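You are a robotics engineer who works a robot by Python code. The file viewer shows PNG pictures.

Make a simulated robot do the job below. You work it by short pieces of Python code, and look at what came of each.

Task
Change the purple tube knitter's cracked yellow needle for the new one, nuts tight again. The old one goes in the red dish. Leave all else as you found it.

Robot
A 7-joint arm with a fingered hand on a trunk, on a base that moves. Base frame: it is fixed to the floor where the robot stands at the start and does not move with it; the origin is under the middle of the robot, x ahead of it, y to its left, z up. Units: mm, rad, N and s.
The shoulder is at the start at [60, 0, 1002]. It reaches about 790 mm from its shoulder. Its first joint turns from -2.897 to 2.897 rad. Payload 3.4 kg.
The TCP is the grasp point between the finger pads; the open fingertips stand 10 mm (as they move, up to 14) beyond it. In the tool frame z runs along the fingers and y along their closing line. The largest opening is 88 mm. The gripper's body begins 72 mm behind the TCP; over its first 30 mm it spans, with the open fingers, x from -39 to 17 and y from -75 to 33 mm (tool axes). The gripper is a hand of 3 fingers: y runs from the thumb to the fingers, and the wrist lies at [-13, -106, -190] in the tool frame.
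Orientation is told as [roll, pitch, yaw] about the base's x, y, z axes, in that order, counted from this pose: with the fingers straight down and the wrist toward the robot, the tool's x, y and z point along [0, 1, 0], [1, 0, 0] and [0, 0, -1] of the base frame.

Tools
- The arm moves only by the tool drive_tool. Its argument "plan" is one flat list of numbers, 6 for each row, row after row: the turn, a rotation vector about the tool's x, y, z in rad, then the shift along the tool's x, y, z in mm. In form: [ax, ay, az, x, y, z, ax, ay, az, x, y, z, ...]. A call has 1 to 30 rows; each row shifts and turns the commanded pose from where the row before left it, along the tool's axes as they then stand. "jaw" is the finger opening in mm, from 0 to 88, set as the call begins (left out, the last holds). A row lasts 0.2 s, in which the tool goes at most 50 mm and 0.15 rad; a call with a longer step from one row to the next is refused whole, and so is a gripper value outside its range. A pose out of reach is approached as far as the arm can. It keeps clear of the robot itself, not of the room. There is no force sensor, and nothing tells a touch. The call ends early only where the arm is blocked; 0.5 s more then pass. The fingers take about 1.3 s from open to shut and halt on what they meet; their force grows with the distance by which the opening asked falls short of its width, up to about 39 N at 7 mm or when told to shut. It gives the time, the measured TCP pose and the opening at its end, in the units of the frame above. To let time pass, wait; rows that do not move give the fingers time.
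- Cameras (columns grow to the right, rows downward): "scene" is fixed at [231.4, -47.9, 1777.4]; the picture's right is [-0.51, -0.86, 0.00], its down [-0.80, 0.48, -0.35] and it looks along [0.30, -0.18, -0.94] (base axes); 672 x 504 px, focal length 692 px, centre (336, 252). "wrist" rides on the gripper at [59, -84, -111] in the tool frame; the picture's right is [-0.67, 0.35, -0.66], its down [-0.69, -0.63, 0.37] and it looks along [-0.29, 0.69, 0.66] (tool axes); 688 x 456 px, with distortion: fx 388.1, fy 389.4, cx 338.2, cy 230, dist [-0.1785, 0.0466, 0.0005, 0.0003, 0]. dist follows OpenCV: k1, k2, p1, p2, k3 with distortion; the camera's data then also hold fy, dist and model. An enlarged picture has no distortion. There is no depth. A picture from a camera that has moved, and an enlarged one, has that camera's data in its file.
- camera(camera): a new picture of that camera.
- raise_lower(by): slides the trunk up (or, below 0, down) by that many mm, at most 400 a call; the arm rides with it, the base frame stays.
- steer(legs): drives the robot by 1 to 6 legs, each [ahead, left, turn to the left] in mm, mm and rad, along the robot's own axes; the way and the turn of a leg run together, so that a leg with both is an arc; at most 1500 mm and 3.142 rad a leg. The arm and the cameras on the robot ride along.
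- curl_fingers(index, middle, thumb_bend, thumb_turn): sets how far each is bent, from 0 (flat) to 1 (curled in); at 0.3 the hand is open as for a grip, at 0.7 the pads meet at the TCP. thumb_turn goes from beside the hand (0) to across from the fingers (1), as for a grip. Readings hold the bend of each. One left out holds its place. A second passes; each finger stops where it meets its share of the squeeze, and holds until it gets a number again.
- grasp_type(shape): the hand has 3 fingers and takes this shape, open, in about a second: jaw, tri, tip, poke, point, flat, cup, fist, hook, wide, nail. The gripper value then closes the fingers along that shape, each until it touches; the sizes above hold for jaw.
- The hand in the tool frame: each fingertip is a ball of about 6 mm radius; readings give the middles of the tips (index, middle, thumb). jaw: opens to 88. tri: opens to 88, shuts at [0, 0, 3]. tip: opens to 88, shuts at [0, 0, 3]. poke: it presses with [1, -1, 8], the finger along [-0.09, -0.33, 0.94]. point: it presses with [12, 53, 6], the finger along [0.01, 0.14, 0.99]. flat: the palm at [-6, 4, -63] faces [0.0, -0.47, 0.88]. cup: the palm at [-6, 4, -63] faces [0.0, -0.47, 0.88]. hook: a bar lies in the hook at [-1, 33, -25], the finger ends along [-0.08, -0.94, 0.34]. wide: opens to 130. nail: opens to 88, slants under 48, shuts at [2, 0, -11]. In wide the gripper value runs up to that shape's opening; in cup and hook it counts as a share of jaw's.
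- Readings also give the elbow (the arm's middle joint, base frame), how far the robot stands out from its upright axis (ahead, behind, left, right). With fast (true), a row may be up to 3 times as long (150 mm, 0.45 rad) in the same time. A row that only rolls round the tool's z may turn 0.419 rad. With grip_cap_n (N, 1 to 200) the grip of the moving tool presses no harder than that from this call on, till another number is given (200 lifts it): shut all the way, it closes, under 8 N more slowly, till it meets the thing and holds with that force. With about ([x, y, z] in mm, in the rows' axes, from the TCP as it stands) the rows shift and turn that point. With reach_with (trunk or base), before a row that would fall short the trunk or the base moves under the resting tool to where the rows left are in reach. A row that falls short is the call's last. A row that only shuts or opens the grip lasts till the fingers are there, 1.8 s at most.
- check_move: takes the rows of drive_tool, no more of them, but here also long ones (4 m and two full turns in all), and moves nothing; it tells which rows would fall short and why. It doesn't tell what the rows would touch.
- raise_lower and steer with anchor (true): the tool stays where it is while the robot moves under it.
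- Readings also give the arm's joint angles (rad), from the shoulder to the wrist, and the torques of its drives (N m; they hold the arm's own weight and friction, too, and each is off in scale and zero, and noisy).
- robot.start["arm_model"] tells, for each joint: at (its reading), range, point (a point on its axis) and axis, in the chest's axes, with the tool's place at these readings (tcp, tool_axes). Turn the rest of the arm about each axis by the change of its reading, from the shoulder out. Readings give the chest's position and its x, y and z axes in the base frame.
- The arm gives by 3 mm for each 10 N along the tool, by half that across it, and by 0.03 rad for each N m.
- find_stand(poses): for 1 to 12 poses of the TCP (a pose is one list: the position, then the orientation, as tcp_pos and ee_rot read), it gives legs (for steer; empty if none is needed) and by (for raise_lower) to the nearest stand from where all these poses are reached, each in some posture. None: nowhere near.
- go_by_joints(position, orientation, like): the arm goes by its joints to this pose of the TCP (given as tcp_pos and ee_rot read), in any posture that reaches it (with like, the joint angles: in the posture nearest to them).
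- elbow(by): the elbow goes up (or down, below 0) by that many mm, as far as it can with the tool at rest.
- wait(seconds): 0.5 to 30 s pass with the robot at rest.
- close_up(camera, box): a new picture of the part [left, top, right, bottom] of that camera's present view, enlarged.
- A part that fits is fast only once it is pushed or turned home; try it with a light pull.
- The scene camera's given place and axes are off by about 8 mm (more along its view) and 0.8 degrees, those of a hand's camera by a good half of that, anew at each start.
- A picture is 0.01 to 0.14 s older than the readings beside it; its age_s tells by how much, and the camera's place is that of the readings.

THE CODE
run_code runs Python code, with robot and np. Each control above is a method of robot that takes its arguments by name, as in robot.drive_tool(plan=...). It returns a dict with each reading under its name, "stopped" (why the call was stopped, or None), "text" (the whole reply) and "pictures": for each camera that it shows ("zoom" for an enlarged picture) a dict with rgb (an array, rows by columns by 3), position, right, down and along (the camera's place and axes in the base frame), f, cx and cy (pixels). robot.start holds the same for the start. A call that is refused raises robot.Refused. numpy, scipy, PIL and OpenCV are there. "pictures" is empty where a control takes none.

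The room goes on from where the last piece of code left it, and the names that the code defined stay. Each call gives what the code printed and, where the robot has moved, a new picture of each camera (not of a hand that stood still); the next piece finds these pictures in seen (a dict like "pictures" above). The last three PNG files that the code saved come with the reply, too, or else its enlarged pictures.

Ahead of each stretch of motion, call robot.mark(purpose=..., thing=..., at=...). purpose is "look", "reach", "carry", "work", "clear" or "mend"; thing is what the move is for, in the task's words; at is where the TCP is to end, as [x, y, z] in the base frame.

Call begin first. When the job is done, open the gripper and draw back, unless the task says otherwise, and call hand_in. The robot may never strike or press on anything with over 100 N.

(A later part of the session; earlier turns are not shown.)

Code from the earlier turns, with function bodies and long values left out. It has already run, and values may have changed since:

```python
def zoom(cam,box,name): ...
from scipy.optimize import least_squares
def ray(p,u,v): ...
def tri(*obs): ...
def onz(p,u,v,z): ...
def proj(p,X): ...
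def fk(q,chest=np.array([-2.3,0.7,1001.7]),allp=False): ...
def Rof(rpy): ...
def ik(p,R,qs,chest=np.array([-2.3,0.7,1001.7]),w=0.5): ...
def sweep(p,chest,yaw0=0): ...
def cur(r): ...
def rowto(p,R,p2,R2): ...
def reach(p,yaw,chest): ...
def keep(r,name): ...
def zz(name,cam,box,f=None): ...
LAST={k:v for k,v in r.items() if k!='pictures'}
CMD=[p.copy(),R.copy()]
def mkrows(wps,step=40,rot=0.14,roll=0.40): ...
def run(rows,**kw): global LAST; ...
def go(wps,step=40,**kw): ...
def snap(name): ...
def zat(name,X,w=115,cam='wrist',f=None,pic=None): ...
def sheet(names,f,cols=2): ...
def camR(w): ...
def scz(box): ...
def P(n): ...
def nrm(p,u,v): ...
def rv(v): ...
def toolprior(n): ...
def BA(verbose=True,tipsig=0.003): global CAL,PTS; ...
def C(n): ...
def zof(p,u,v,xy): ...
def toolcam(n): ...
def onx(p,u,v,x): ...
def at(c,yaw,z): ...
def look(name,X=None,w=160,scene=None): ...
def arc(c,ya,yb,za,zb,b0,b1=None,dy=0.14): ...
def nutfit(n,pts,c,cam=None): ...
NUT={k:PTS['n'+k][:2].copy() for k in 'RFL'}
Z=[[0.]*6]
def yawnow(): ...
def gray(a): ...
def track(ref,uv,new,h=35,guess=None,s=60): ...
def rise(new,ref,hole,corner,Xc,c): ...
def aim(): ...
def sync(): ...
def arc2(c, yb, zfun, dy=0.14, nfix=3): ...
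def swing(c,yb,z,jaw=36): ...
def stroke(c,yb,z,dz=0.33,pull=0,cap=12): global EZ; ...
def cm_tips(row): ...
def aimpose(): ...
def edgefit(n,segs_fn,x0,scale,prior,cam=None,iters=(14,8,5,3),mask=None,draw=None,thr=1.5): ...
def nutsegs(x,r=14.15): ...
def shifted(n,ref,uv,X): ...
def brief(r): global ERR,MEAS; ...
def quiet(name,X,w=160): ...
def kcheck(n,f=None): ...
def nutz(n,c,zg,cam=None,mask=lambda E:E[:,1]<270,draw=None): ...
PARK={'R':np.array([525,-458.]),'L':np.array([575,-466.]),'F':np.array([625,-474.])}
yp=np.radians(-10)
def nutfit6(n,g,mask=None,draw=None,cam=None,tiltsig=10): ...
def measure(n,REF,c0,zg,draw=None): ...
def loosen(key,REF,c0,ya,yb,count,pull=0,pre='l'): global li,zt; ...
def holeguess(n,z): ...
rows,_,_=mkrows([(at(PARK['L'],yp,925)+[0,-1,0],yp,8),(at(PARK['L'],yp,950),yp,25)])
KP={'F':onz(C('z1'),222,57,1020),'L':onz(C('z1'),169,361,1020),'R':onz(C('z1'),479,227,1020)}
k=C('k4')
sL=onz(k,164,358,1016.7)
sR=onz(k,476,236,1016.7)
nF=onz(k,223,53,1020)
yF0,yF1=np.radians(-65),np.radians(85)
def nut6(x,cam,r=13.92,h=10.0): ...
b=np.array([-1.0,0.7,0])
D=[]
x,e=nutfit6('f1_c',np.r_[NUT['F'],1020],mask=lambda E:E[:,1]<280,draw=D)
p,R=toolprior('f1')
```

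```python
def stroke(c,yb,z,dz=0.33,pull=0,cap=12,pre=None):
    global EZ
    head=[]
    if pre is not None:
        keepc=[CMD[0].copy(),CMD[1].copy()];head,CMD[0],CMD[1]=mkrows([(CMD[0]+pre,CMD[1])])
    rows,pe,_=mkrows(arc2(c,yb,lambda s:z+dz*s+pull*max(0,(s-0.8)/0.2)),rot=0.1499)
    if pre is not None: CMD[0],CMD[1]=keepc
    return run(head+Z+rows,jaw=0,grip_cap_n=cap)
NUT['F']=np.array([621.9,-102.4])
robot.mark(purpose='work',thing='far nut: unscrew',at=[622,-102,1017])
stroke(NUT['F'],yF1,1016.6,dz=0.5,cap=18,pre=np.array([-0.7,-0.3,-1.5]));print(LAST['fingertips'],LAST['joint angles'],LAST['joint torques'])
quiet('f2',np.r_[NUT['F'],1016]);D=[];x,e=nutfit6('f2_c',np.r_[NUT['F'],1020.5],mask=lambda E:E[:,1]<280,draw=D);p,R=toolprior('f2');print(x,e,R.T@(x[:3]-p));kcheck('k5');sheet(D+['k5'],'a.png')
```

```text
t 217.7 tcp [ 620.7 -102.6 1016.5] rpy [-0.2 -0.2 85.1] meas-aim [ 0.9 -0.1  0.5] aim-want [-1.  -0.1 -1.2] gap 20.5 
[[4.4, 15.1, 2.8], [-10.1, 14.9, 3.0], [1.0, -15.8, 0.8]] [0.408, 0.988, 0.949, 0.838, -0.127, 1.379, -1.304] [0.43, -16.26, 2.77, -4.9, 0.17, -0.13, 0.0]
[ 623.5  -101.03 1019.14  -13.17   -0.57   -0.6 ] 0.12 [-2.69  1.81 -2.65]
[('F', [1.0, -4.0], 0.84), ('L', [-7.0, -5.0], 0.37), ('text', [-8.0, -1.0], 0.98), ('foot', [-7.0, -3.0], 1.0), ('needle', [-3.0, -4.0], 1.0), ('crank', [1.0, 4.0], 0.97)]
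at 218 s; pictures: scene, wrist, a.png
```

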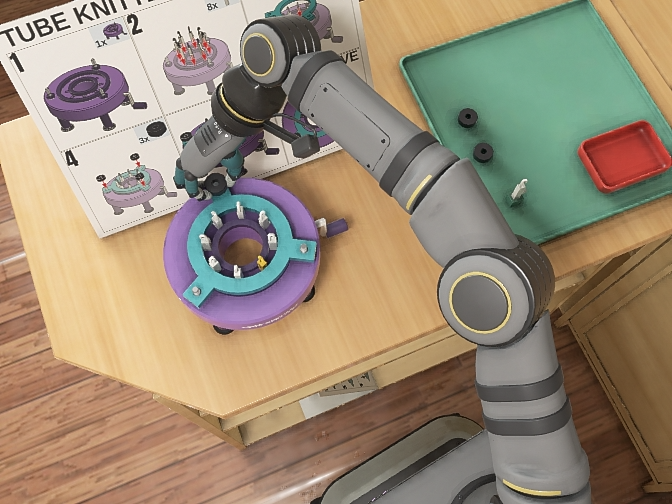

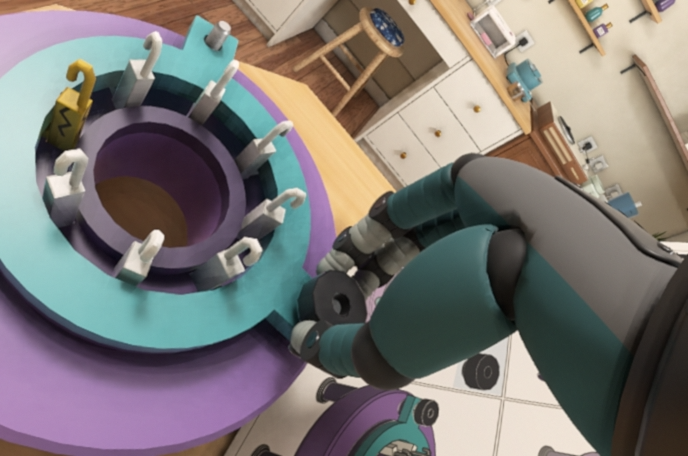

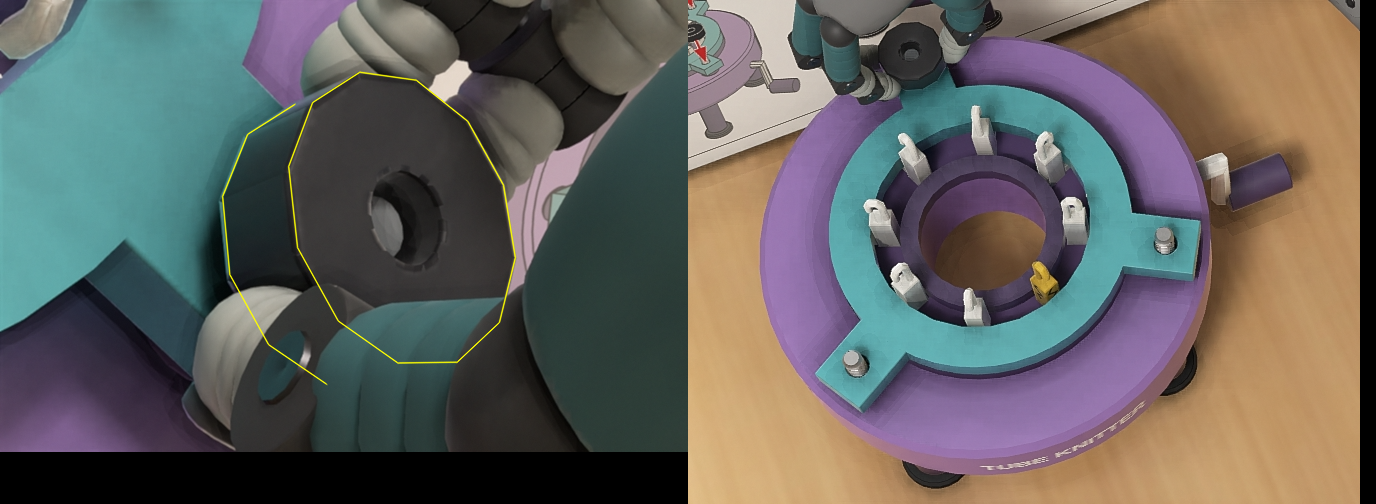

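```python
REFF=('f2_c',(125,241),onz(C('f2_c'),125,241,1005.2));cF=onz(C('f2_c'),406,221,1020.5)[:2]
x,e,d,sc=measure('f2_c',REFF,cF,1020.5);z_off=1020.5-x[0];print(x,cF)
zt=1020.5;D=[]
for fi in range(3,9):
    n='f%d'%fi
    swing(NUT['F'],yF0,zt-3.0,jaw=34);stroke(NUT['F'],yF1,zt-3.0,dz=0.9,cap=10)
    quiet(n,np.r_[NUT['F'],zt-4]);x,e,d,sc=measure(n+'_c',REFF,cF,zt+0.5-z_off,D)
    zt+=0.5;print('  nut',x[0]+z_off,x[1],round(e,2),'exp',zt,'at',cF+d,round(sc,2))
    if abs(x[0]+z_off-zt)>1.0 or np.linalg.norm(d)>2.5: print('check');break
kcheck('k5');sheet(D[-3:]+['k5'],'a.png')
```

```text
[1020.77   15.05] [ 622.76 -102.76]
t 223.1 tcp [ 624.7 -100.8 1017.7] rpy [  0.    0.1 -65. ] meas-aim [ 1.3  0.9 -0.4] aim-want [0.4 0.2 0.6] gap 34.7 
t 228.1 tcp [ 619.8 -101.4 1018.2] rpy [ 0.1  0.1 84.9] meas-aim [-0.8  1.   0.4] aim-want [-0.1 -0.1 -0.7] gap 21.4 
  nut 1020.7314297076401 8.158651371788075 0.31 exp 1021.0 at [ 622.31 -102.69] 1.0
t 233.5 tcp [ 623.1 -100.1 1018.7] rpy [  0.2  -0.1 -65. ] meas-aim [-0.5  1.1  1. ] aim-want [ 0.6  0.7 -0.4] gap 34.5 
t 238.9 tcp [ 620.7 -103.1 1019. ] rpy [-0.2 -0.2 85. ] meas-aim [ 0.7 -0.2  0.5] aim-want [-0.7 -0.6 -0.3] gap 23.0 
  nut 1021.7089696610442 5.454767254667193 0.32 exp 1021.5 at [ 621.79 -103.3 ] 1.0
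t 244.4 tcp [ 623.5 -100.9 1018.6] rpy [  0.  -0. -65.] meas-aim [0.4 1.  0.4] aim-want [ 0.2  0.1 -0.3] gap 33.4 
t 249.3 tcp [ 620.7 -103.3 1019. ] rpy [-0.2 -0.2 85. ] meas-aim [ 0.5 -1.   0.4] aim-want [-0.5 -0.  -0.8] gap 20.7 
  nut 1022.2680965786844 1.5299794816286485 0.26 exp 1022.0 at [ 621.8  -104.22] 1.0
t 254.7 tcp [ 624.  -101.5 1018.9] rpy [  0.1   0.1 -64.9] meas-aim [ 0.8 -0.2 -0.5] aim-want [0.2 0.6 0.4] gap 35.0 
t 259.9 tcp [ 620.7 -101.6 1020. ] rpy [-0.1 -0.2 85.3] meas-aim [0.4 1.  1.7] aim-want [-0.4 -0.3 -1.6] gap 20.8 
  nut 1022.8656192690974 23.471986219244222 0.3 exp 1022.5 at [ 622.43 -102.26] 1.0
t 265.3 tcp [ 623.4 -100.9 1019.7] rpy [ -0.1  -0.  -65.2] meas-aim [-0.6  0.7 -0.2] aim-want [1.  0.2 0.4] gap 33.6 
t 270.3 tcp [ 620.  -102.5 1019.8] rpy [-0.1 -0.1 85.2] meas-aim [ 0.6 -0.1  0.1] aim-want [-1.4 -0.1 -0.7] gap 20.1 
  nut 1023.2743047632132 18.72894040854741 0.25 exp 1023.0 at [ 622.47 -103.23] 1.0
t 275.8 tcp [ 623.1 -100.8 1021.1] rpy [ -0.    0.  -65.1] meas-aim [-0.3  1.2  1.3] aim-want [ 0.4 -0.1 -0.2] gap 33.0 
t 281.3 tcp [ 619.8 -102.1 1020.3] rpy [ 0.1  0.  84.9] meas-aim [-1.  -0.2 -0.1] aim-want [ 0.1  0.4 -0.5] gap 22.2 
  nut 1023.7503341568035 4.21826266518037 0.28 exp 1023.5 at [ 622.15 -102.78] 1.0
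[('F', [1.0, -5.0], 0.72), ('L', [-7.0, -5.0], 0.37), ('text', [-8.0, -1.0], 0.96), ('foot', [-6.0, -3.0], 1.0), ('needle', [-3.0, -4.0], 1.0), ('crank', [1.0, 3.0], 0.97)]
at 281 s; pictures: scene, wrist, a.png
```

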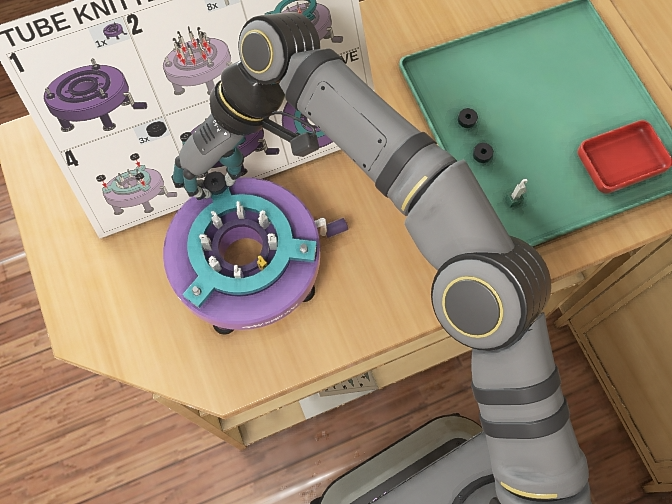

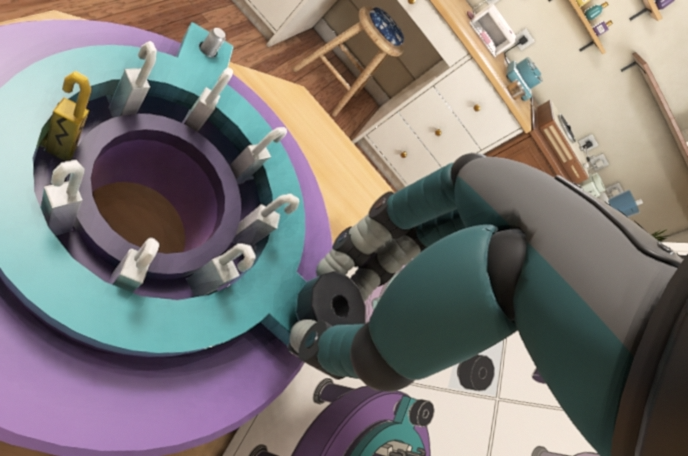

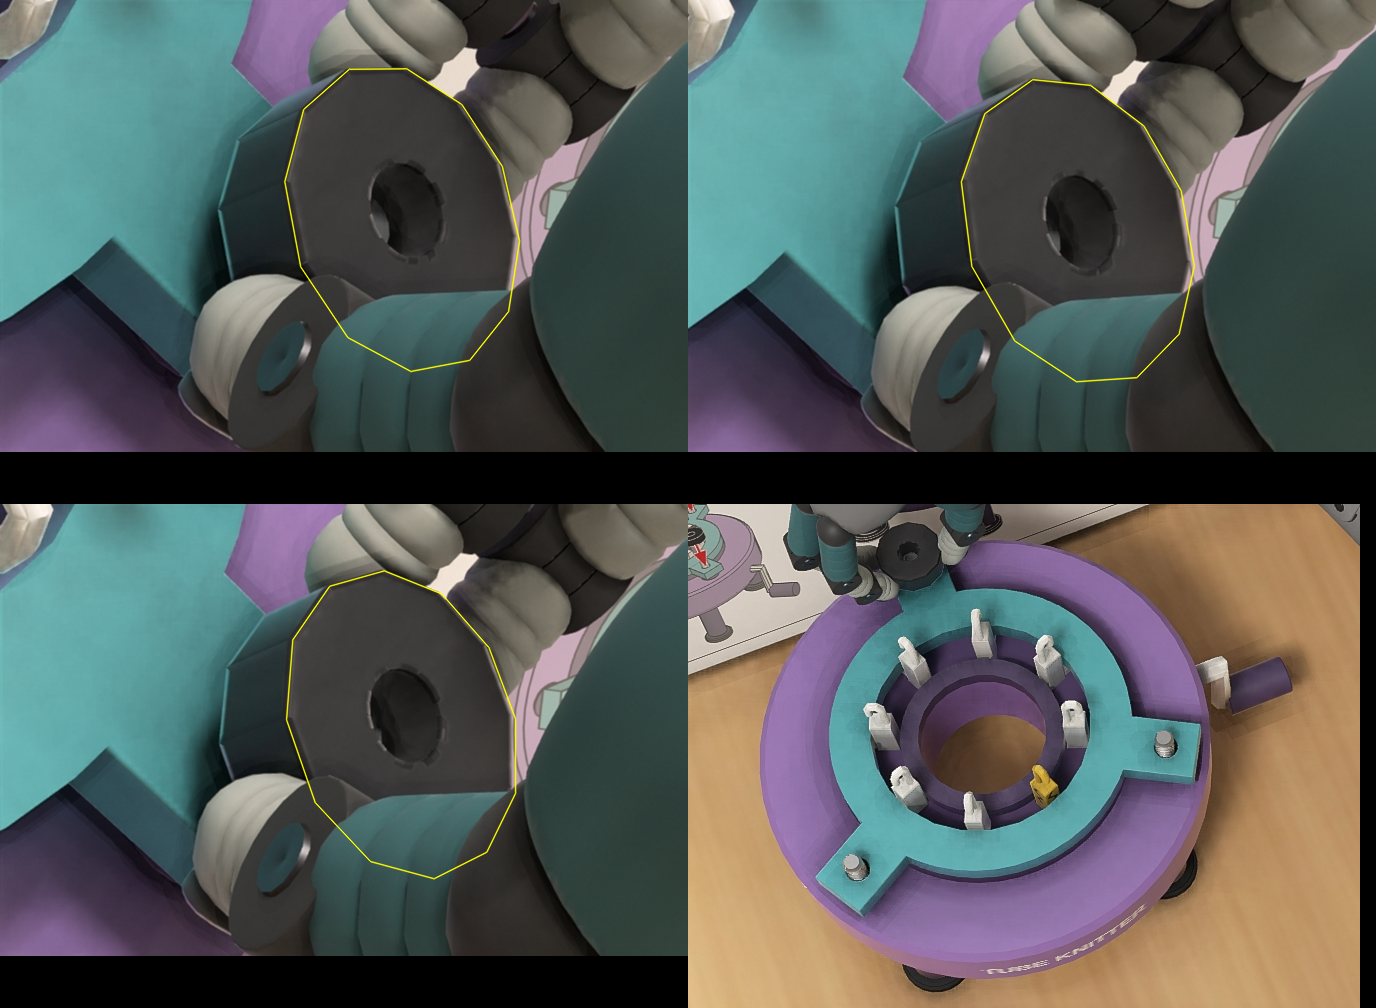

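```python
D=[];zt=1023.5;n='f9'
swing(NUT['F'],yF0,zt-3.0,jaw=34);stroke(NUT['F'],yF1,zt-3.0,dz=0.9,pull=2.6,cap=10)
quiet(n,np.r_[NUT['F'],zt-4]);x,e,d,sc=measure(n+'_c',REFF,cF,zt+1.5,D)
print('  nut',x[0]+z_off,x[1],round(e,2),'at',cF+d,round(sc,2),LAST['joint torques'])
kcheck('k5');sheet(D+['k5'],'a.png')
```

```text
t 286.7 tcp [ 622.  -101.6 1021.7] rpy [ -0.2  -0.1 -64.8] meas-aim [-0.9  0.1  1.3] aim-want [-0.   0.2 -0.2] gap 33.7 
t 291.7 tcp [ 621.7 -103.5 1025.2] rpy [-0.2 -0.1 84.7] meas-aim [ 1.1 -1.2  2.3] aim-want [-0.1 -0.  -1.1] gap 19.8 
  nut 1026.6895825534584 4.640065872358537 0.24 at [ 622.71 -102.89] 0.99 [-0.04, -16.1, 2.41, -4.95, 0.21, -0.06, -0.02]
[('F', [3.0, -5.0], 0.35), ('L', [-7.0, -5.0], 0.37), ('text', [-8.0, -1.0], 0.96), ('foot', [-6.0, -3.0], 1.0), ('needle', [-3.0, -4.0], 0.99), ('crank', [1.0, 3.0], 0.97)]
at 292 s; pictures: scene, wrist, a.png
```

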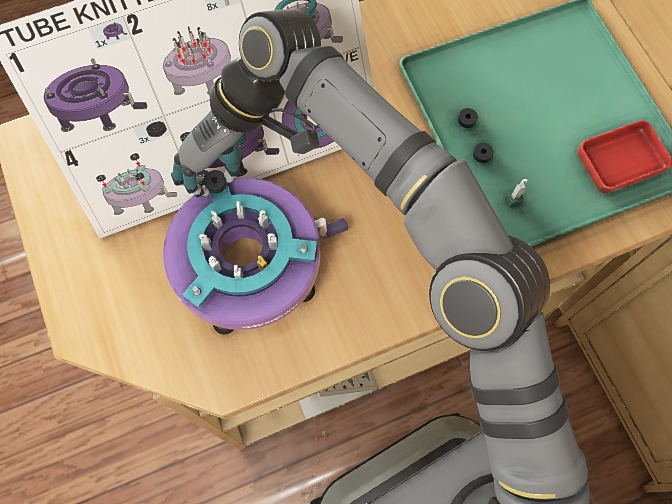

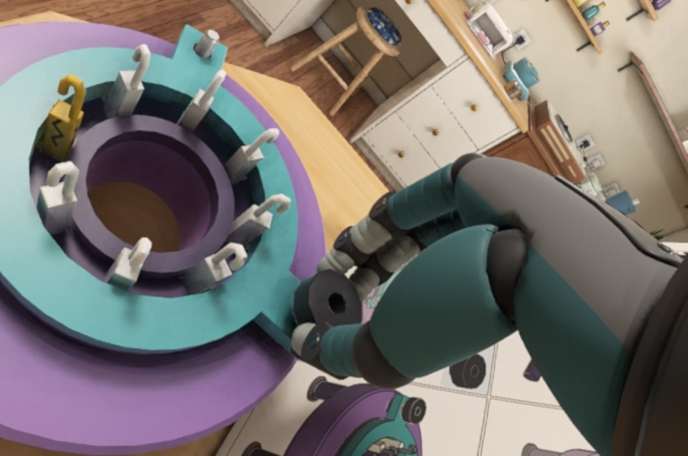

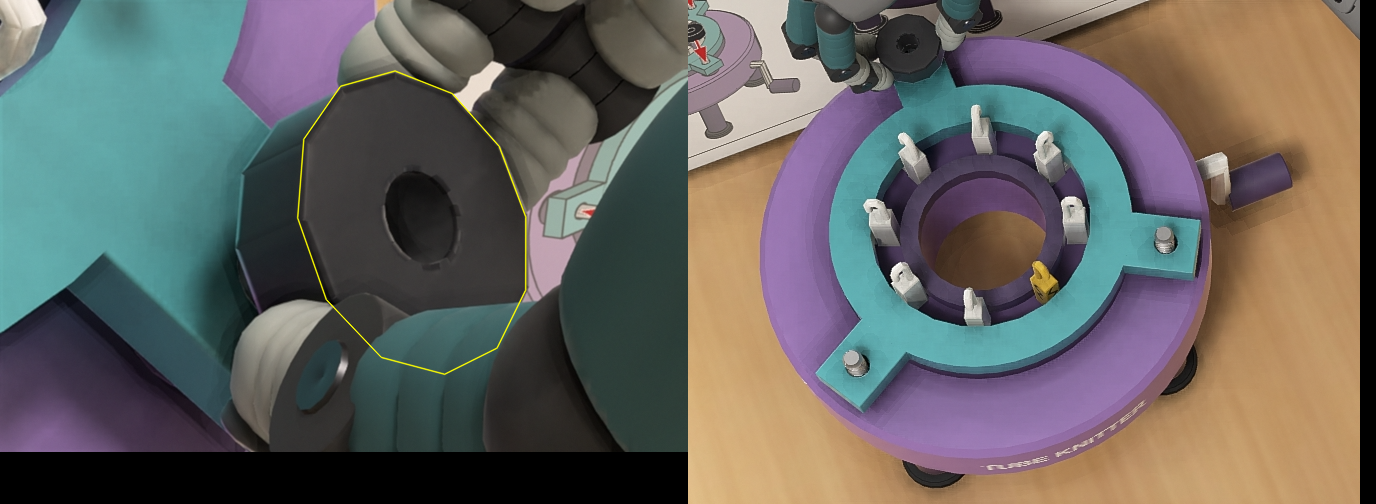

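```python
zat('f9_Y',[505,-102,1015]);zat('f9_L',[514.7,-20.3,1010])
robot.mark(purpose='carry',thing='far nut to the tray',at=[640,-476,917])
p=CMD[0].copy()+[0.5,-0.5,0]
go([(p+[0,0,6],yF1,3),(p+[0,0,16],yF1,10),(p+[-3,-5,34],np.radians(78),25),([590,-200,1065],np.radians(50),40),([575,-350,1055],np.radians(15),45),([610,-450,1005],np.radians(-5),45),(at(PARK['F'],yp,965),yp,30),(at(PARK['F'],yp,935),yp,15)])
quiet('h6',CMD[0]+[0,0,-5],w=200)
D=[];p,R=toolprior('h6')
x,e=nutfit6('h6_c',holeguess('h6_c',2),mask=lambda E:E[:,1]<262,draw=D);print(x,e,'in tool',R.T@(x[:3]-p))
kcheck('k6');sheet(D+['k6','f9_Y','f9_L'],'a.png')
```

```text
t 296.5 tcp [ 641.3 -478.2  935.6] rpy [-0.2  0.2 -9.9] meas-aim [ 0.7 -3.1  0.6] aim-want [ 0.3 -0.3  0. ] gap 20.5 
[ 643.14 -480.14  936.14    0.32   -0.88   -0.45] 0.08 in tool [-1.62  2.18 -0.51]
[('F', [6.0, 11.0], 0.23), ('L', [-7.0, -5.0], 0.36), ('text', [-8.0, -1.0], 0.96), ('foot', [-6.0, -3.0], 1.0), ('needle', [-3.0, -4.0], 0.99), ('crank', [0.0, 4.0], 0.99)]
at 296 s; pictures: scene, wrist, a.png
```

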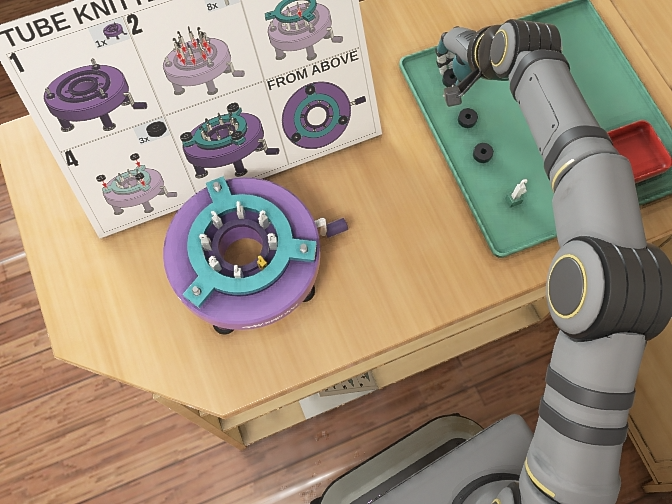

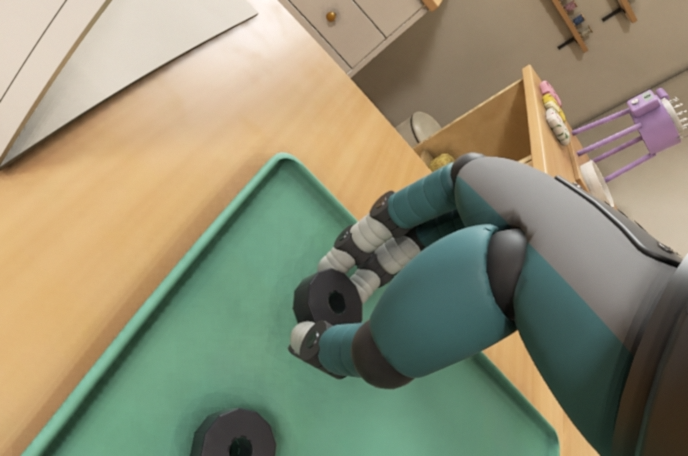

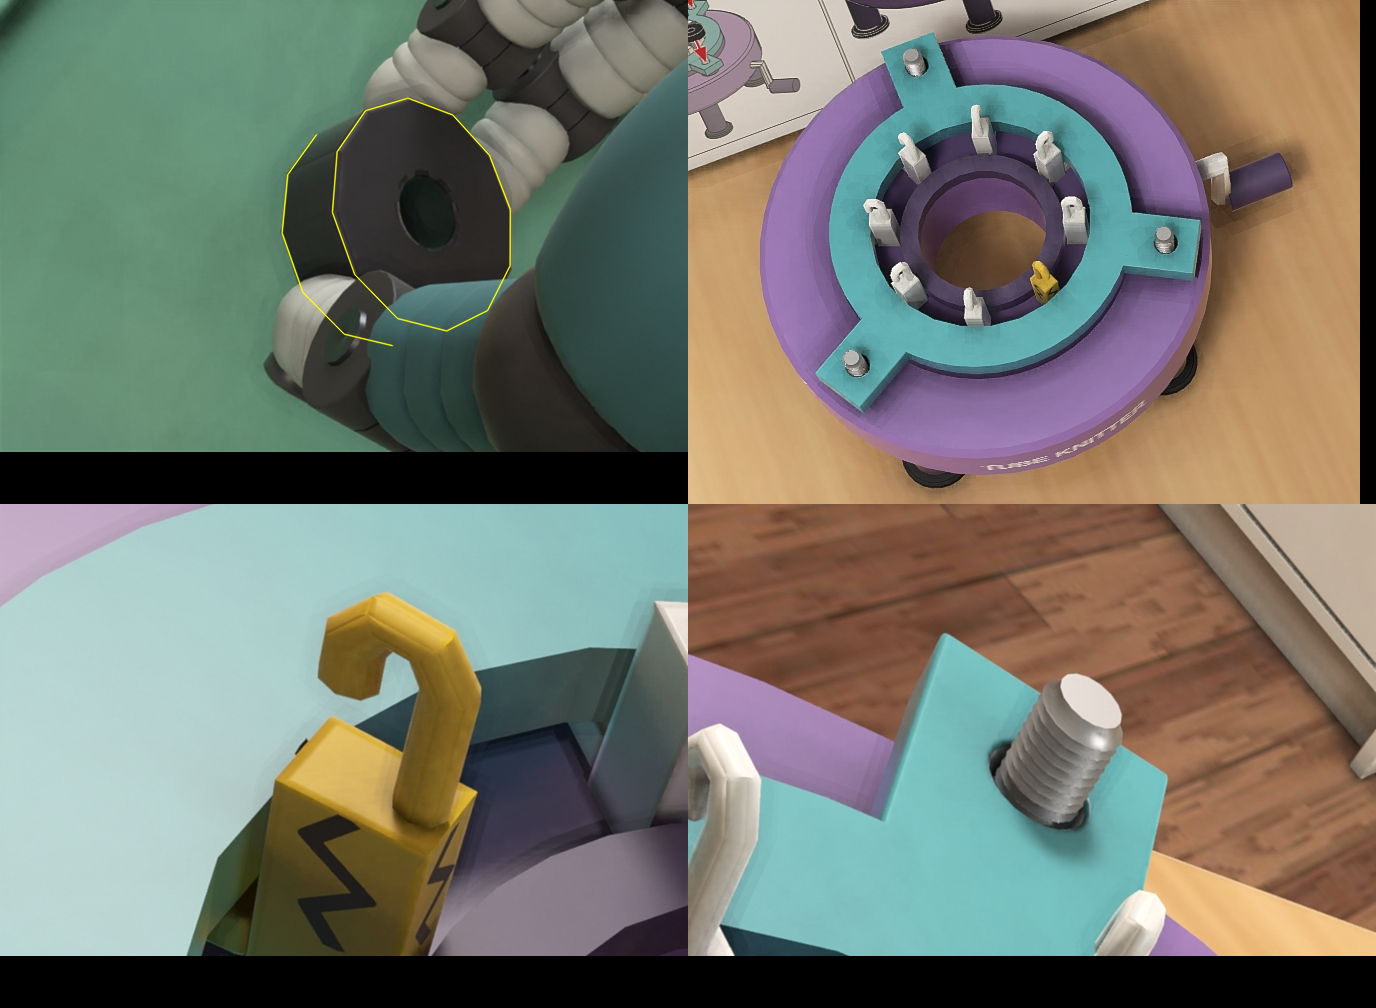

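```python
go([(at(PARK['F'],yp,926),yp,8),(at(PARK['F'],yp,918.2),yp,3)])
robot.mark(purpose='clear',thing='far nut on the tray',at=[640,-476,950])
rows,_,_=mkrows([(at(PARK['F'],yp,926),yp,8),(at(PARK['F'],yp,952),yp,26)]);run(Z+rows,jaw=38)
quiet('h7',np.r_[PARK['F'],915],w=160)
c0=(PTS['nR']+PTS['nF']+PTS['nL'])[:2]/3;print(c0)
def circ(obs,r0,z0,c=c0):
    f=lambda x:[np.linalg.norm(onz(C(n),u,v,x[1])[:2]-c)-x[0] for n,u,v in obs]
    s=least_squares(f,[r0,z0]);return s.x,s.fun.round(1)
print('collar outer',circ([('p2_kn',245,160),('p2_kn',167,225),('p2_kn',366,280),('p2_kn',275,332),('p3_N',100,146),('p3_N',322,300),('p4_Y',195,290),('z4',220,86),('z4',49,260),('p2_Y',430,330)],34,1000))
print('collar inner',circ([('p2_kn',245,177),('p2_kn',183,222),('p2_kn',345,270),('p2_kn',280,311),('p3_N',100,181),('p3_N',285,320),('p4_Y',105,370),('z4',222,121),('z4',86,260),('z4',220,366),('p2_Y',430,271)],28,1000))
print('ring inner',circ([('p2_kn',130,268),('p2_kn',300,347),('p2_kn',412,258),('p2_kn',265,117),('p3_N',100,72),('p3_N',392,305),('p4_Y',348,230),('z4',250,22),('z4',440,220),('z4',200,445),('p2_Y',460,382)],46,1005))
print('ring outer',circ([('p2_kn',40,180),('p2_kn',190,73),('p2_kn',200,383),('p2_kn',443,275),('p3_N',477,325),('p4_Y',534,330),('z4',527,195),('z4',420,465)],63,1005))
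print('body top',circ([('z1',300,39),('z1',78,240),('z1',330,436),('z1',512,200),('p2_kn',150,35),('p2_kn',478,300),('p3_N',560,300),('p2_L',450,92)],95,990))
print('tab width',np.linalg.norm(PTS['tA']-PTS['tB']))
sheet(['p2_kn','p3_N','p4_Y','h7_c'],'a.png')
```

```text
t 297.9 tcp [ 639.4 -475.8  919. ] rpy [-0.2  0.3 -9.9] meas-aim [-0.4 -0.7  1. ] aim-want [-0.3 -0.3 -0.2] gap 21.1 
t 300.4 tcp [ 641.  -474.6  953.4] rpy [  0.    0.1 -10. ] meas-aim [ 0.5 -0.4  1.1] aim-want [0.3 0.6 0.3] gap 36.7 
[542.85 -92.86]
collar outer (array([ 34.49, 996.53]), array([-0.1, -3.4,  0.6,  1.7, -0.3,  0.2,  0.6,  0.4, -0. ,  0.3]))
collar inner (array([ 26.96, 996.59]), array([-0. , -0.3, -0.2,  0.9, -0.2,  1.1, -0.2,  0.2,  0.1, -1.1, -0.1]))
ring inner (array([  46.38, 1006.48]), array([ 2.7, -0.2,  3. ,  1.2, -1.4, -1. , -1. , -1.3, -1.1, -0.7, -0.2]))
ring outer (array([  63.97, 1003.7 ]), array([-1.1,  0.6,  0.8,  0.1, -0.3,  0.2, -1.1,  0.8]))
body top (array([ 90.49, 991.64]), array([ 2.6,  3. , -2.1,  1. , -0.2, -3.1, -1.2,  0. ]))
tab width 23.834716361036133
at 300 s; pictures: scene, wrist, a.png
```

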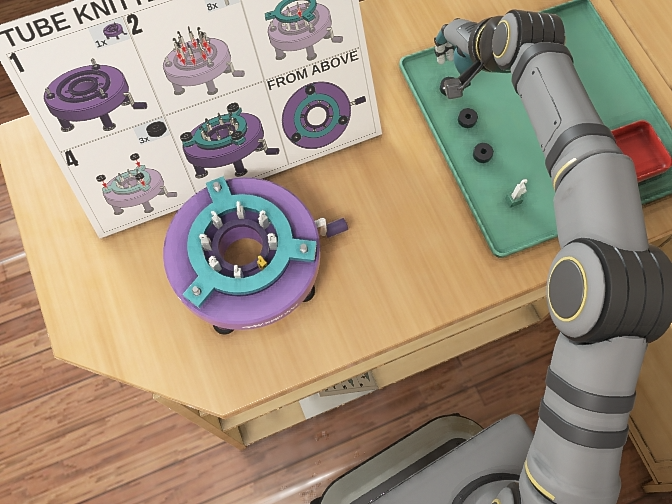

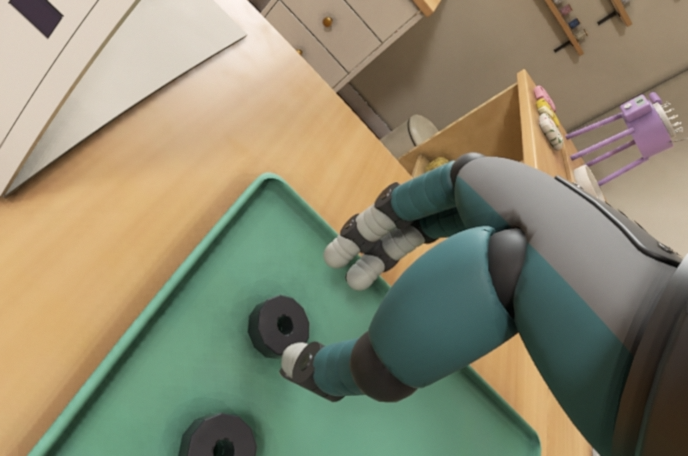

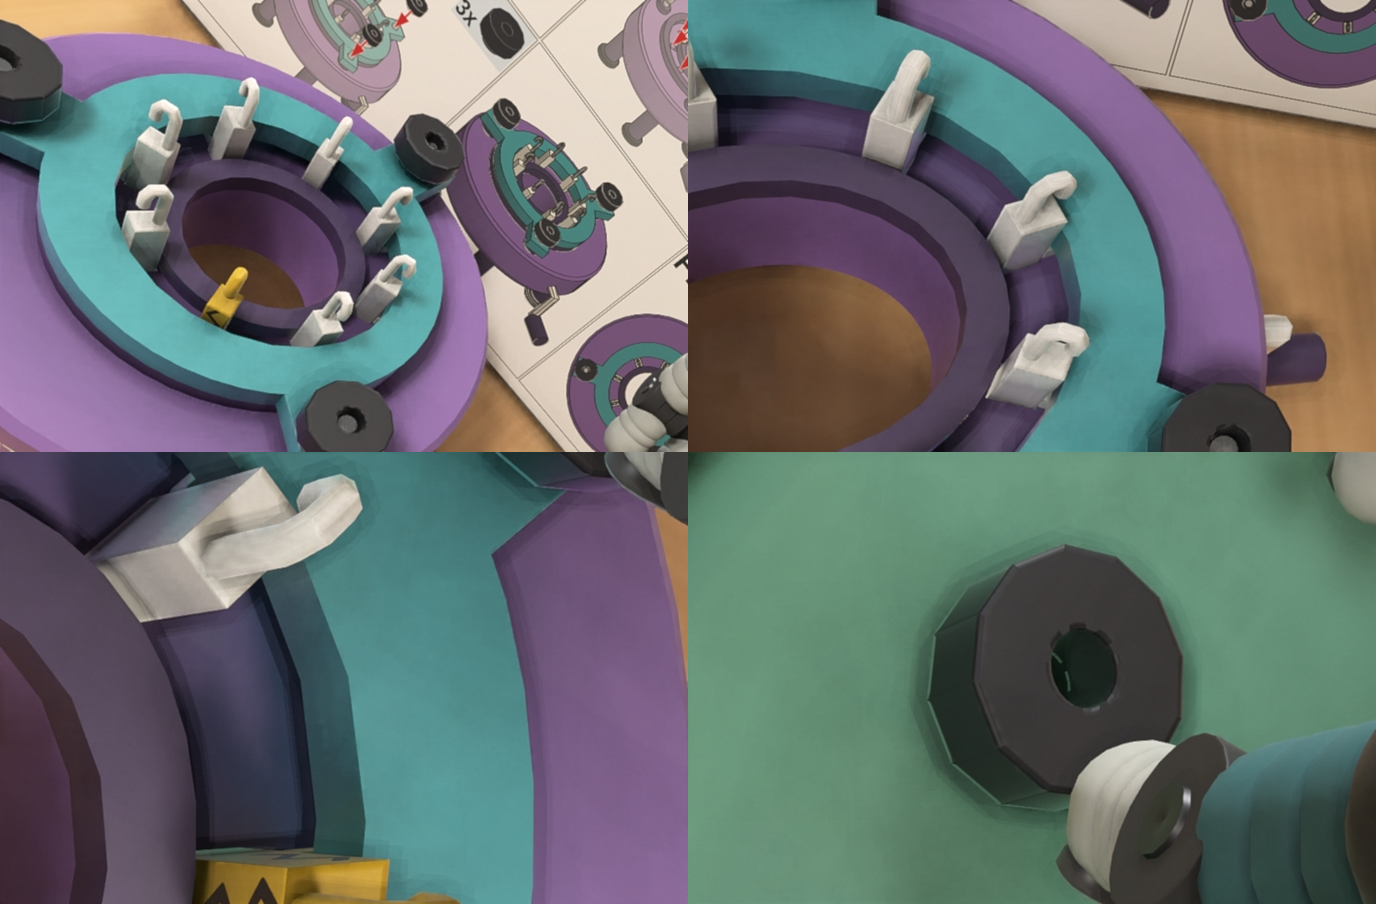

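```python
k=C('k6');ST={'F':onz(k,222,57,1016.7),'L':onz(k,164,358,1016.7),'R':onz(k,476,236,1016.7)}
def rigid(A,B):
    A=np.array(A)[:,:2];B=np.array(B)[:,:2];a=A-A.mean(0);b=B-B.mean(0);th=np.arctan2((a[:,0]*b[:,1]-a[:,1]*b[:,0]).sum(),(a*b).sum());Rr=np.array([[np.cos(th),-np.sin(th)],[np.sin(th),np.cos(th)]]);return B.mean(0)-Rr@A.mean(0),th,b-a@Rr.T
def tri3(r): return [[r*np.cos(a),r*np.sin(a)] for a in np.radians([0,120,240])]
KC,KTH,res=rigid(tri3(78),[ST['F'],ST['L'],ST['R']]);print(ST,KC,np.degrees(KTH),res)
print('tab F end',onz(k,194,50,1005.2),onz(k,246,33,1005.2))
yr=KTH;u=np.array([np.cos(yr),np.sin(yr)])
def ringtcp(c,yaw,z,s=70.2,x=1.0):
    R=Rof([0,0,yaw]);return np.r_[c,z]+R@np.array([x,s,0])
robot.mark(purpose='reach',thing='teal ring of the tube knitter',at=list(ringtcp(KC,yr,1005).round()))
go([([625,-455,1000],yp,40),([580,-360,1050],yp,45),([590,-180,1062],yr,45),(ringtcp(KC,yr,1056)+[0,-8,0],yr,35),(ringtcp(KC,yr,1043),yr,13)],jaw=52)
print(LAST['fingertips'])
quiet('r0',np.r_[KC+66*u,1005],w=260);zz('r0_s','scene',[180,150,292,234]);sheet(['r0_c','r0_s'],'a.png')
```

```text
{'F': array([ 621.65, -101.43, 1016.7 ]), 'L': array([ 514.7 ,  -20.31, 1016.7 ]), 'R': array([ 496.23, -153.75, 1016.7 ])} [544.19 -91.83] -7.473480290057504 [[ 0.12  0.54]
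 [ 0.39 -0.52]
 [-0.51 -0.02]]
tab F end [ 636.71  -93.51 1005.2 ] [ 632.49 -116.54 1005.2 ]
t 303.8 tcp [ 613.1  -98.5 1042.7] rpy [-0.  -0.2 -7.6] meas-aim [-0.9  1.7 -0.5] aim-want [ 0.1 -0.2  0.2] gap 50.2 
[[4.8, 31.1, 2.4], [-8.6, 30.8, 3.1], [0.0, -32.4, 3.0]]
at 304 s; pictures: scene, wrist, a.png
```

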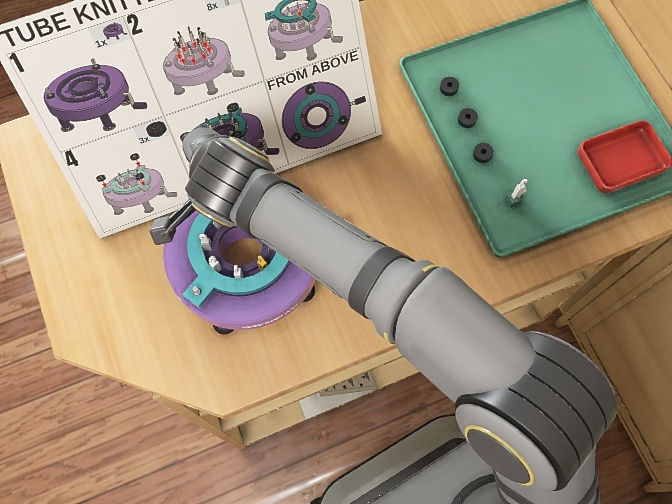

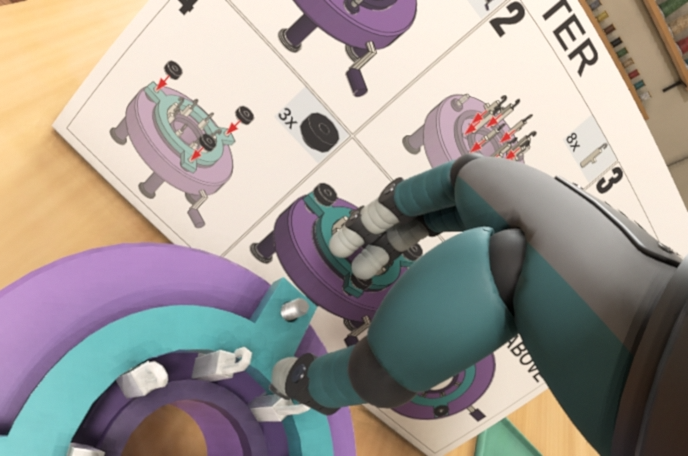

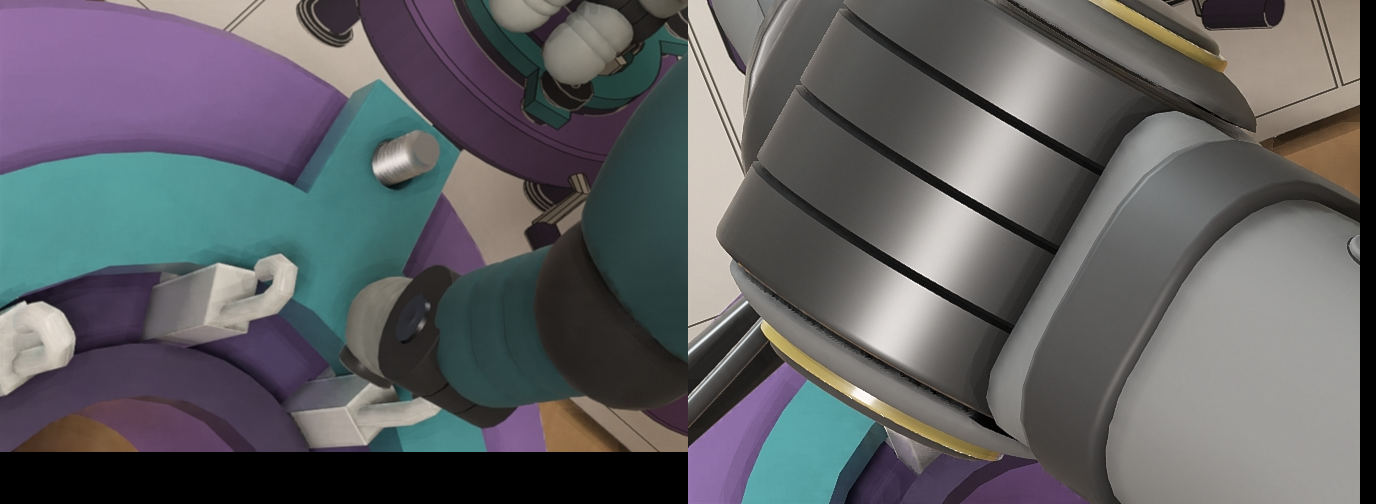

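```python
p,R=toolprior('r0');c=C('r0_c')
for nm,uu,vv,z in [('tab corner left',381,79,1005.2),('tab corner right',461,152,1005.2),('root left',307,193,1005.2),('stud top',424,152,1016.7),('inner a',310,315,1005.2),('inner b',333,346,1005.2),('needle L corner',219,262,1013),('needle L corner2',246,332,1013),('needle R corner',352,408,1013),('needle R c2',370,445,1013)]:
    X=onz(c,uu,vv,z);print(nm,X,R.T@(X-p))
t=toolcam('r0_c');print('thumb ball',onx(t,383,312,0)[0])
```

```text
tab corner left [ 635.8   -92.42 1005.2 ] [ 9.1  21.61 37.58]
tab corner right [ 632.73 -115.38 1005.2 ] [-14.07  21.62  37.58]
root left [ 607.31  -88.14 1005.2 ] [ 9.55 -7.2  37.5 ]
stud top [ 620.71 -101.16 1016.7 ] [-1.57  7.84 26.04]
inner a [ 589.3   -97.81 1005.2 ] [ -2.42 -23.77  37.46]
inner b [ 586.76 -103.99 1005.2 ] [ -8.88 -25.47  37.45]
needle L corner [ 586.65  -76.57 1013.  ] [ 18.28 -29.18  29.64]
needle L corner2 [ 579.69  -85.36 1013.  ] [  8.65 -34.92  29.62]
needle R corner [ 577.35 -107.15 1013.  ] [-13.26 -34.35  29.63]
needle R c2 [ 573.81 -112.49 1013.  ] [-19.03 -37.15  29.62]
thumb ball [  0.   -28.78   8.46]
at 304 s; pictures: none, as the robot has not moved
```

```python
pa=np.array([613.1,-100.5,0])
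go([(pa+[0,0,1030],yr,7),(pa+[0,0,1015],yr,5)])
quiet('r1',np.r_[KC+66*u,1005],w=230);sheet(['r1_c'],'a.png',1)
p,R=toolprior('r1');print(proj(C('r1_c'),[[635.8,-92.42,1005.2],[607.31,-88.14,1005.2],[620.71,-101.16,1016.7]]),proj(C('r1_c'),p+np.array(LAST['fingertips'])@R.T))
```

```text
t 305.1 tcp [ 612.   -99.8 1015.1] rpy [-0.1 -0.2 -7.6] meas-aim [-1.2  0.8  0.1] aim-want [ 0.  -0.1  0. ] gap 50.2 
[[375.14  47.15]
 [291.67 187.57]
 [440.1  136.47]] [[450.59  18.95]
 [502.83  77.95]
 [293.06 402.17]]
at 305 s; pictures: scene, wrist, a.png
```

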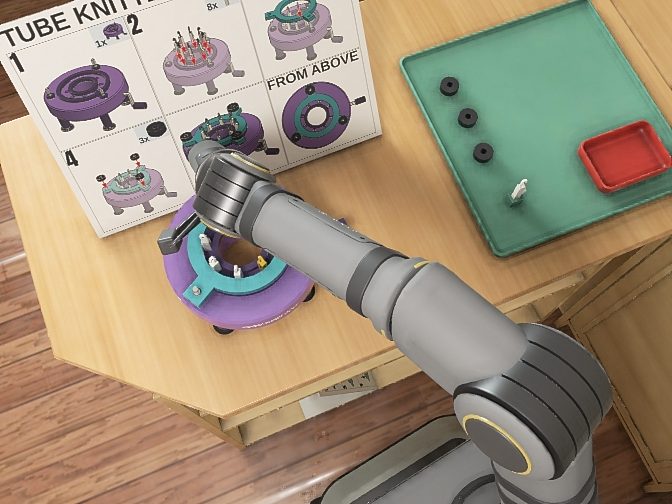

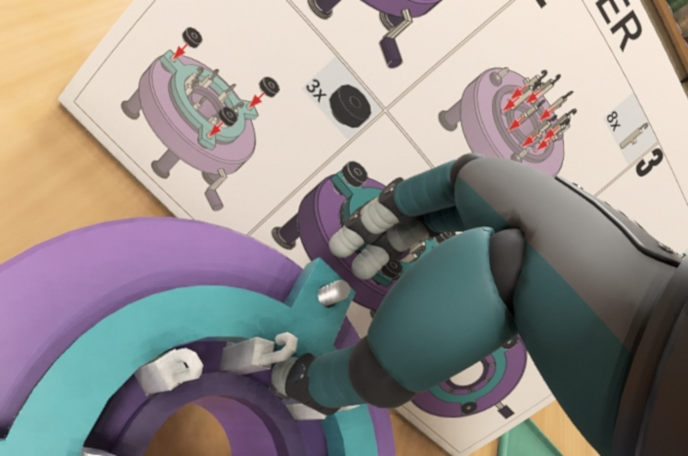

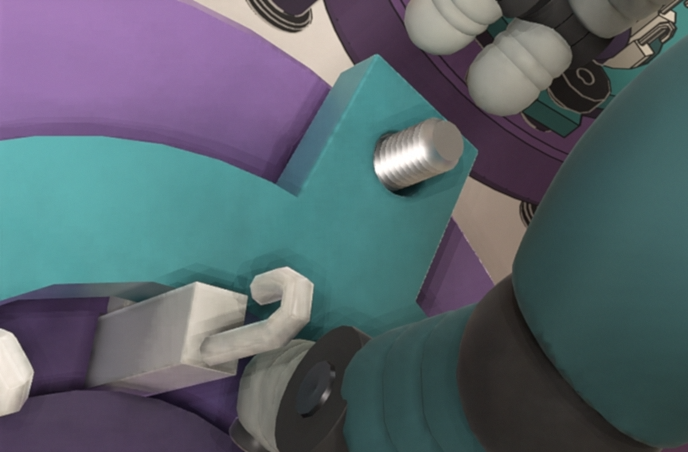

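```python
pa=np.array([613.3,-101.2,0])
go([(pa+[0,0,1004.4],yr,4)])
print(LAST['fingertips'],LAST['joint torques'])
quiet('r2',np.r_[KC+66*u,1002],w=230)
r=run(Z+Z,jaw=0,grip_cap_n=20);print(LAST['fingertips'],LAST['joint torques'])
quiet('r3',np.r_[KC+66*u,1002],w=230);zat('r3_L',ST['L']-[0,0,8]);zz('r3_s','scene',[165,245,249,308])
sheet(['r2_c','r3_c','r3_L','r3_s'],'a.png')
```

```text
t 306.2 tcp [ 613.  -102.  1005.4] rpy [-0.1 -0.3 -7.6] meas-aim [-0.3 -0.8  1. ] aim-want [0. 0. 0.] gap 49.9 
[[4.8, 31.1, 2.4], [-8.6, 30.8, 3.1], [0.0, -32.4, 3.0]] [0.15, -12.25, 0.86, -5.13, -0.1, -0.16, -0.01]
t 307.6 tcp [ 612.6 -101.9 1004.9] rpy [-0.1 -0.3 -7.6] meas-aim [-0.4 -0.6 -0. ] aim-want [-0.3 -0.1  0.5] gap 36.3 
[[5.3, 25.4, 3.6], [-9.7, 24.9, 3.3], [-0.1, -25.9, 3.2]] [0.33, -12.06, 0.89, -6.72, -0.09, -0.2, 0.0]
at 308 s; pictures: scene, wrist, a.png
```

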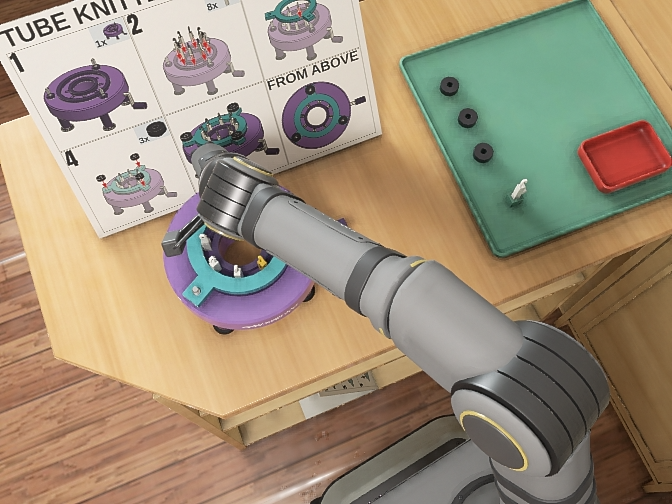

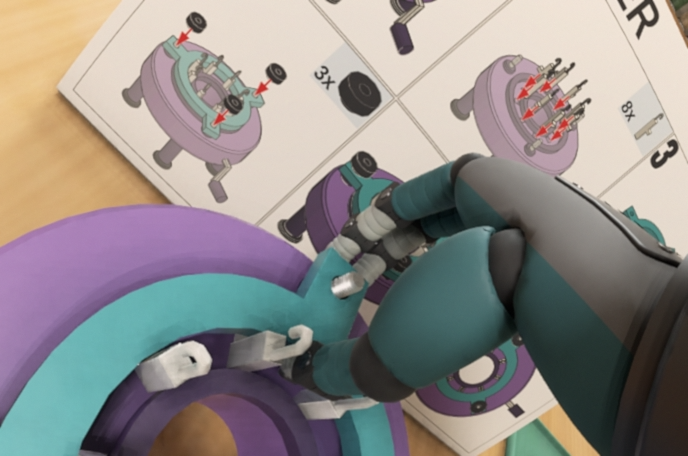

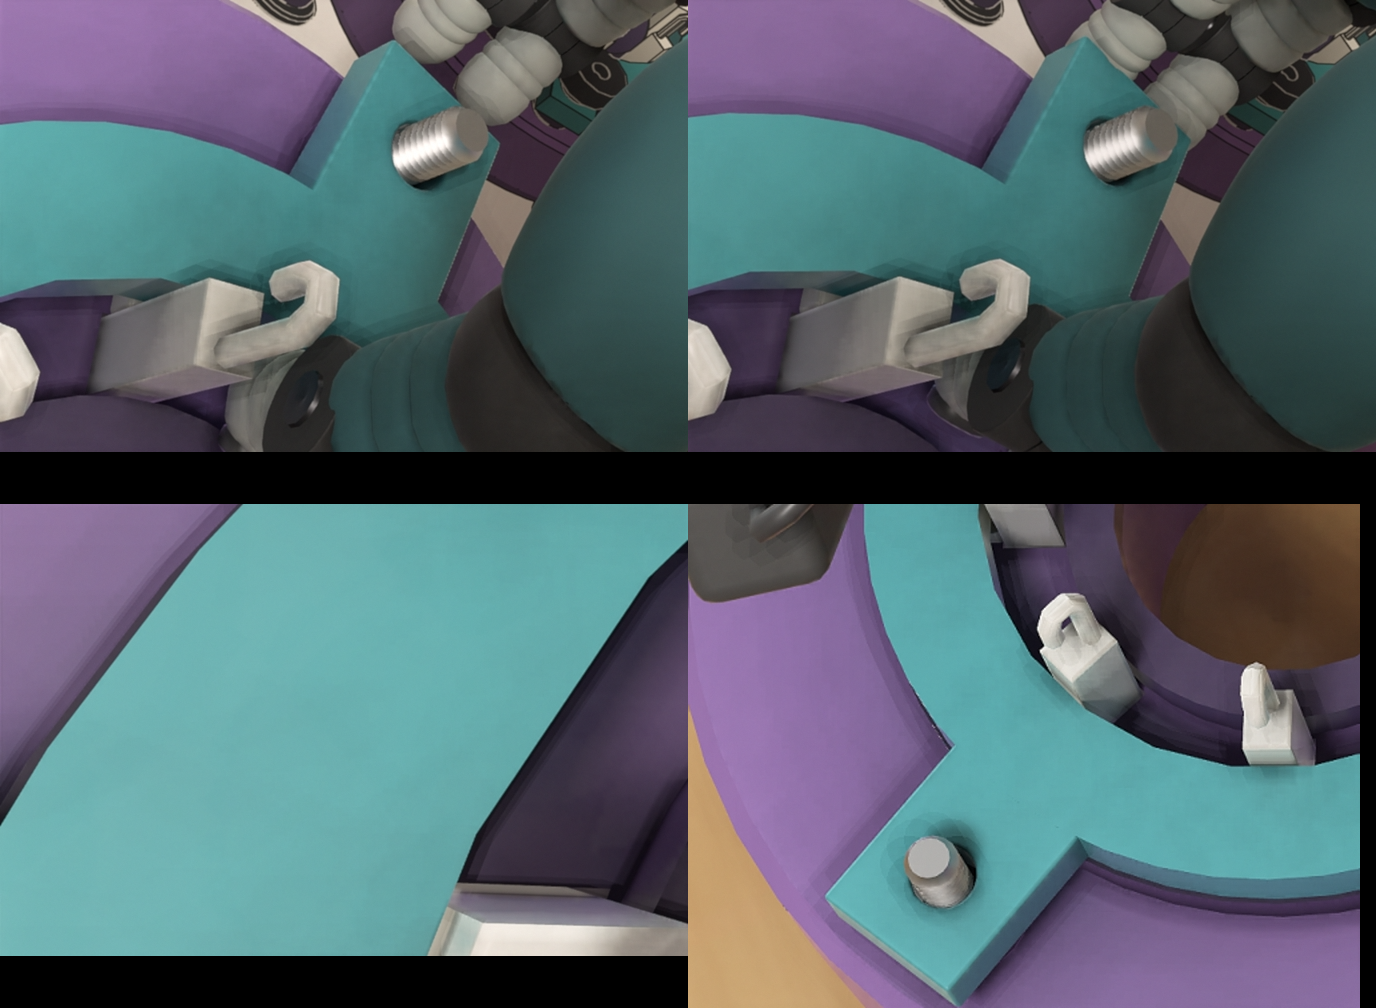

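```python
zz('r3_all','wrist',[0,200,400,456]);zz('r3_sk','scene',[150,165,360,340])
RG=(CMD[0].copy(),CMD[1].copy(),MEAS)
robot.mark(purpose='carry',thing='teal ring off the knitter to the table',at=[535,-300,912])
p=CMD[0].copy();Rr=CMD[1].copy()
go([(p+[0,0,12],Rr,3)]);print(LAST['fingertips'],LAST['joint torques'])
quiet('r4',np.r_[KC+66*u,1014],w=230);zz('r4_all','wrist',[0,200,400,456]);zz('r4_sk','scene',[150,165,360,340])
sheet(['r3_all','r4_all','r3_sk','r4_sk'],'a.png')
```

```text
t 308.7 tcp [ 613.3 -101.5 1016.2] rpy [-0.  -0.3 -7.6] meas-aim [ 0.3 -0.2 -0.8] aim-want [0. 0. 0.] gap 36.0 
[[5.3, 25.4, 3.6], [-9.7, 24.9, 3.3], [-0.1, -25.9, 3.2]] [0.47, -13.1, 0.9, -6.55, -0.08, -0.25, -0.01]
at 309 s; pictures: scene, wrist, a.png
```

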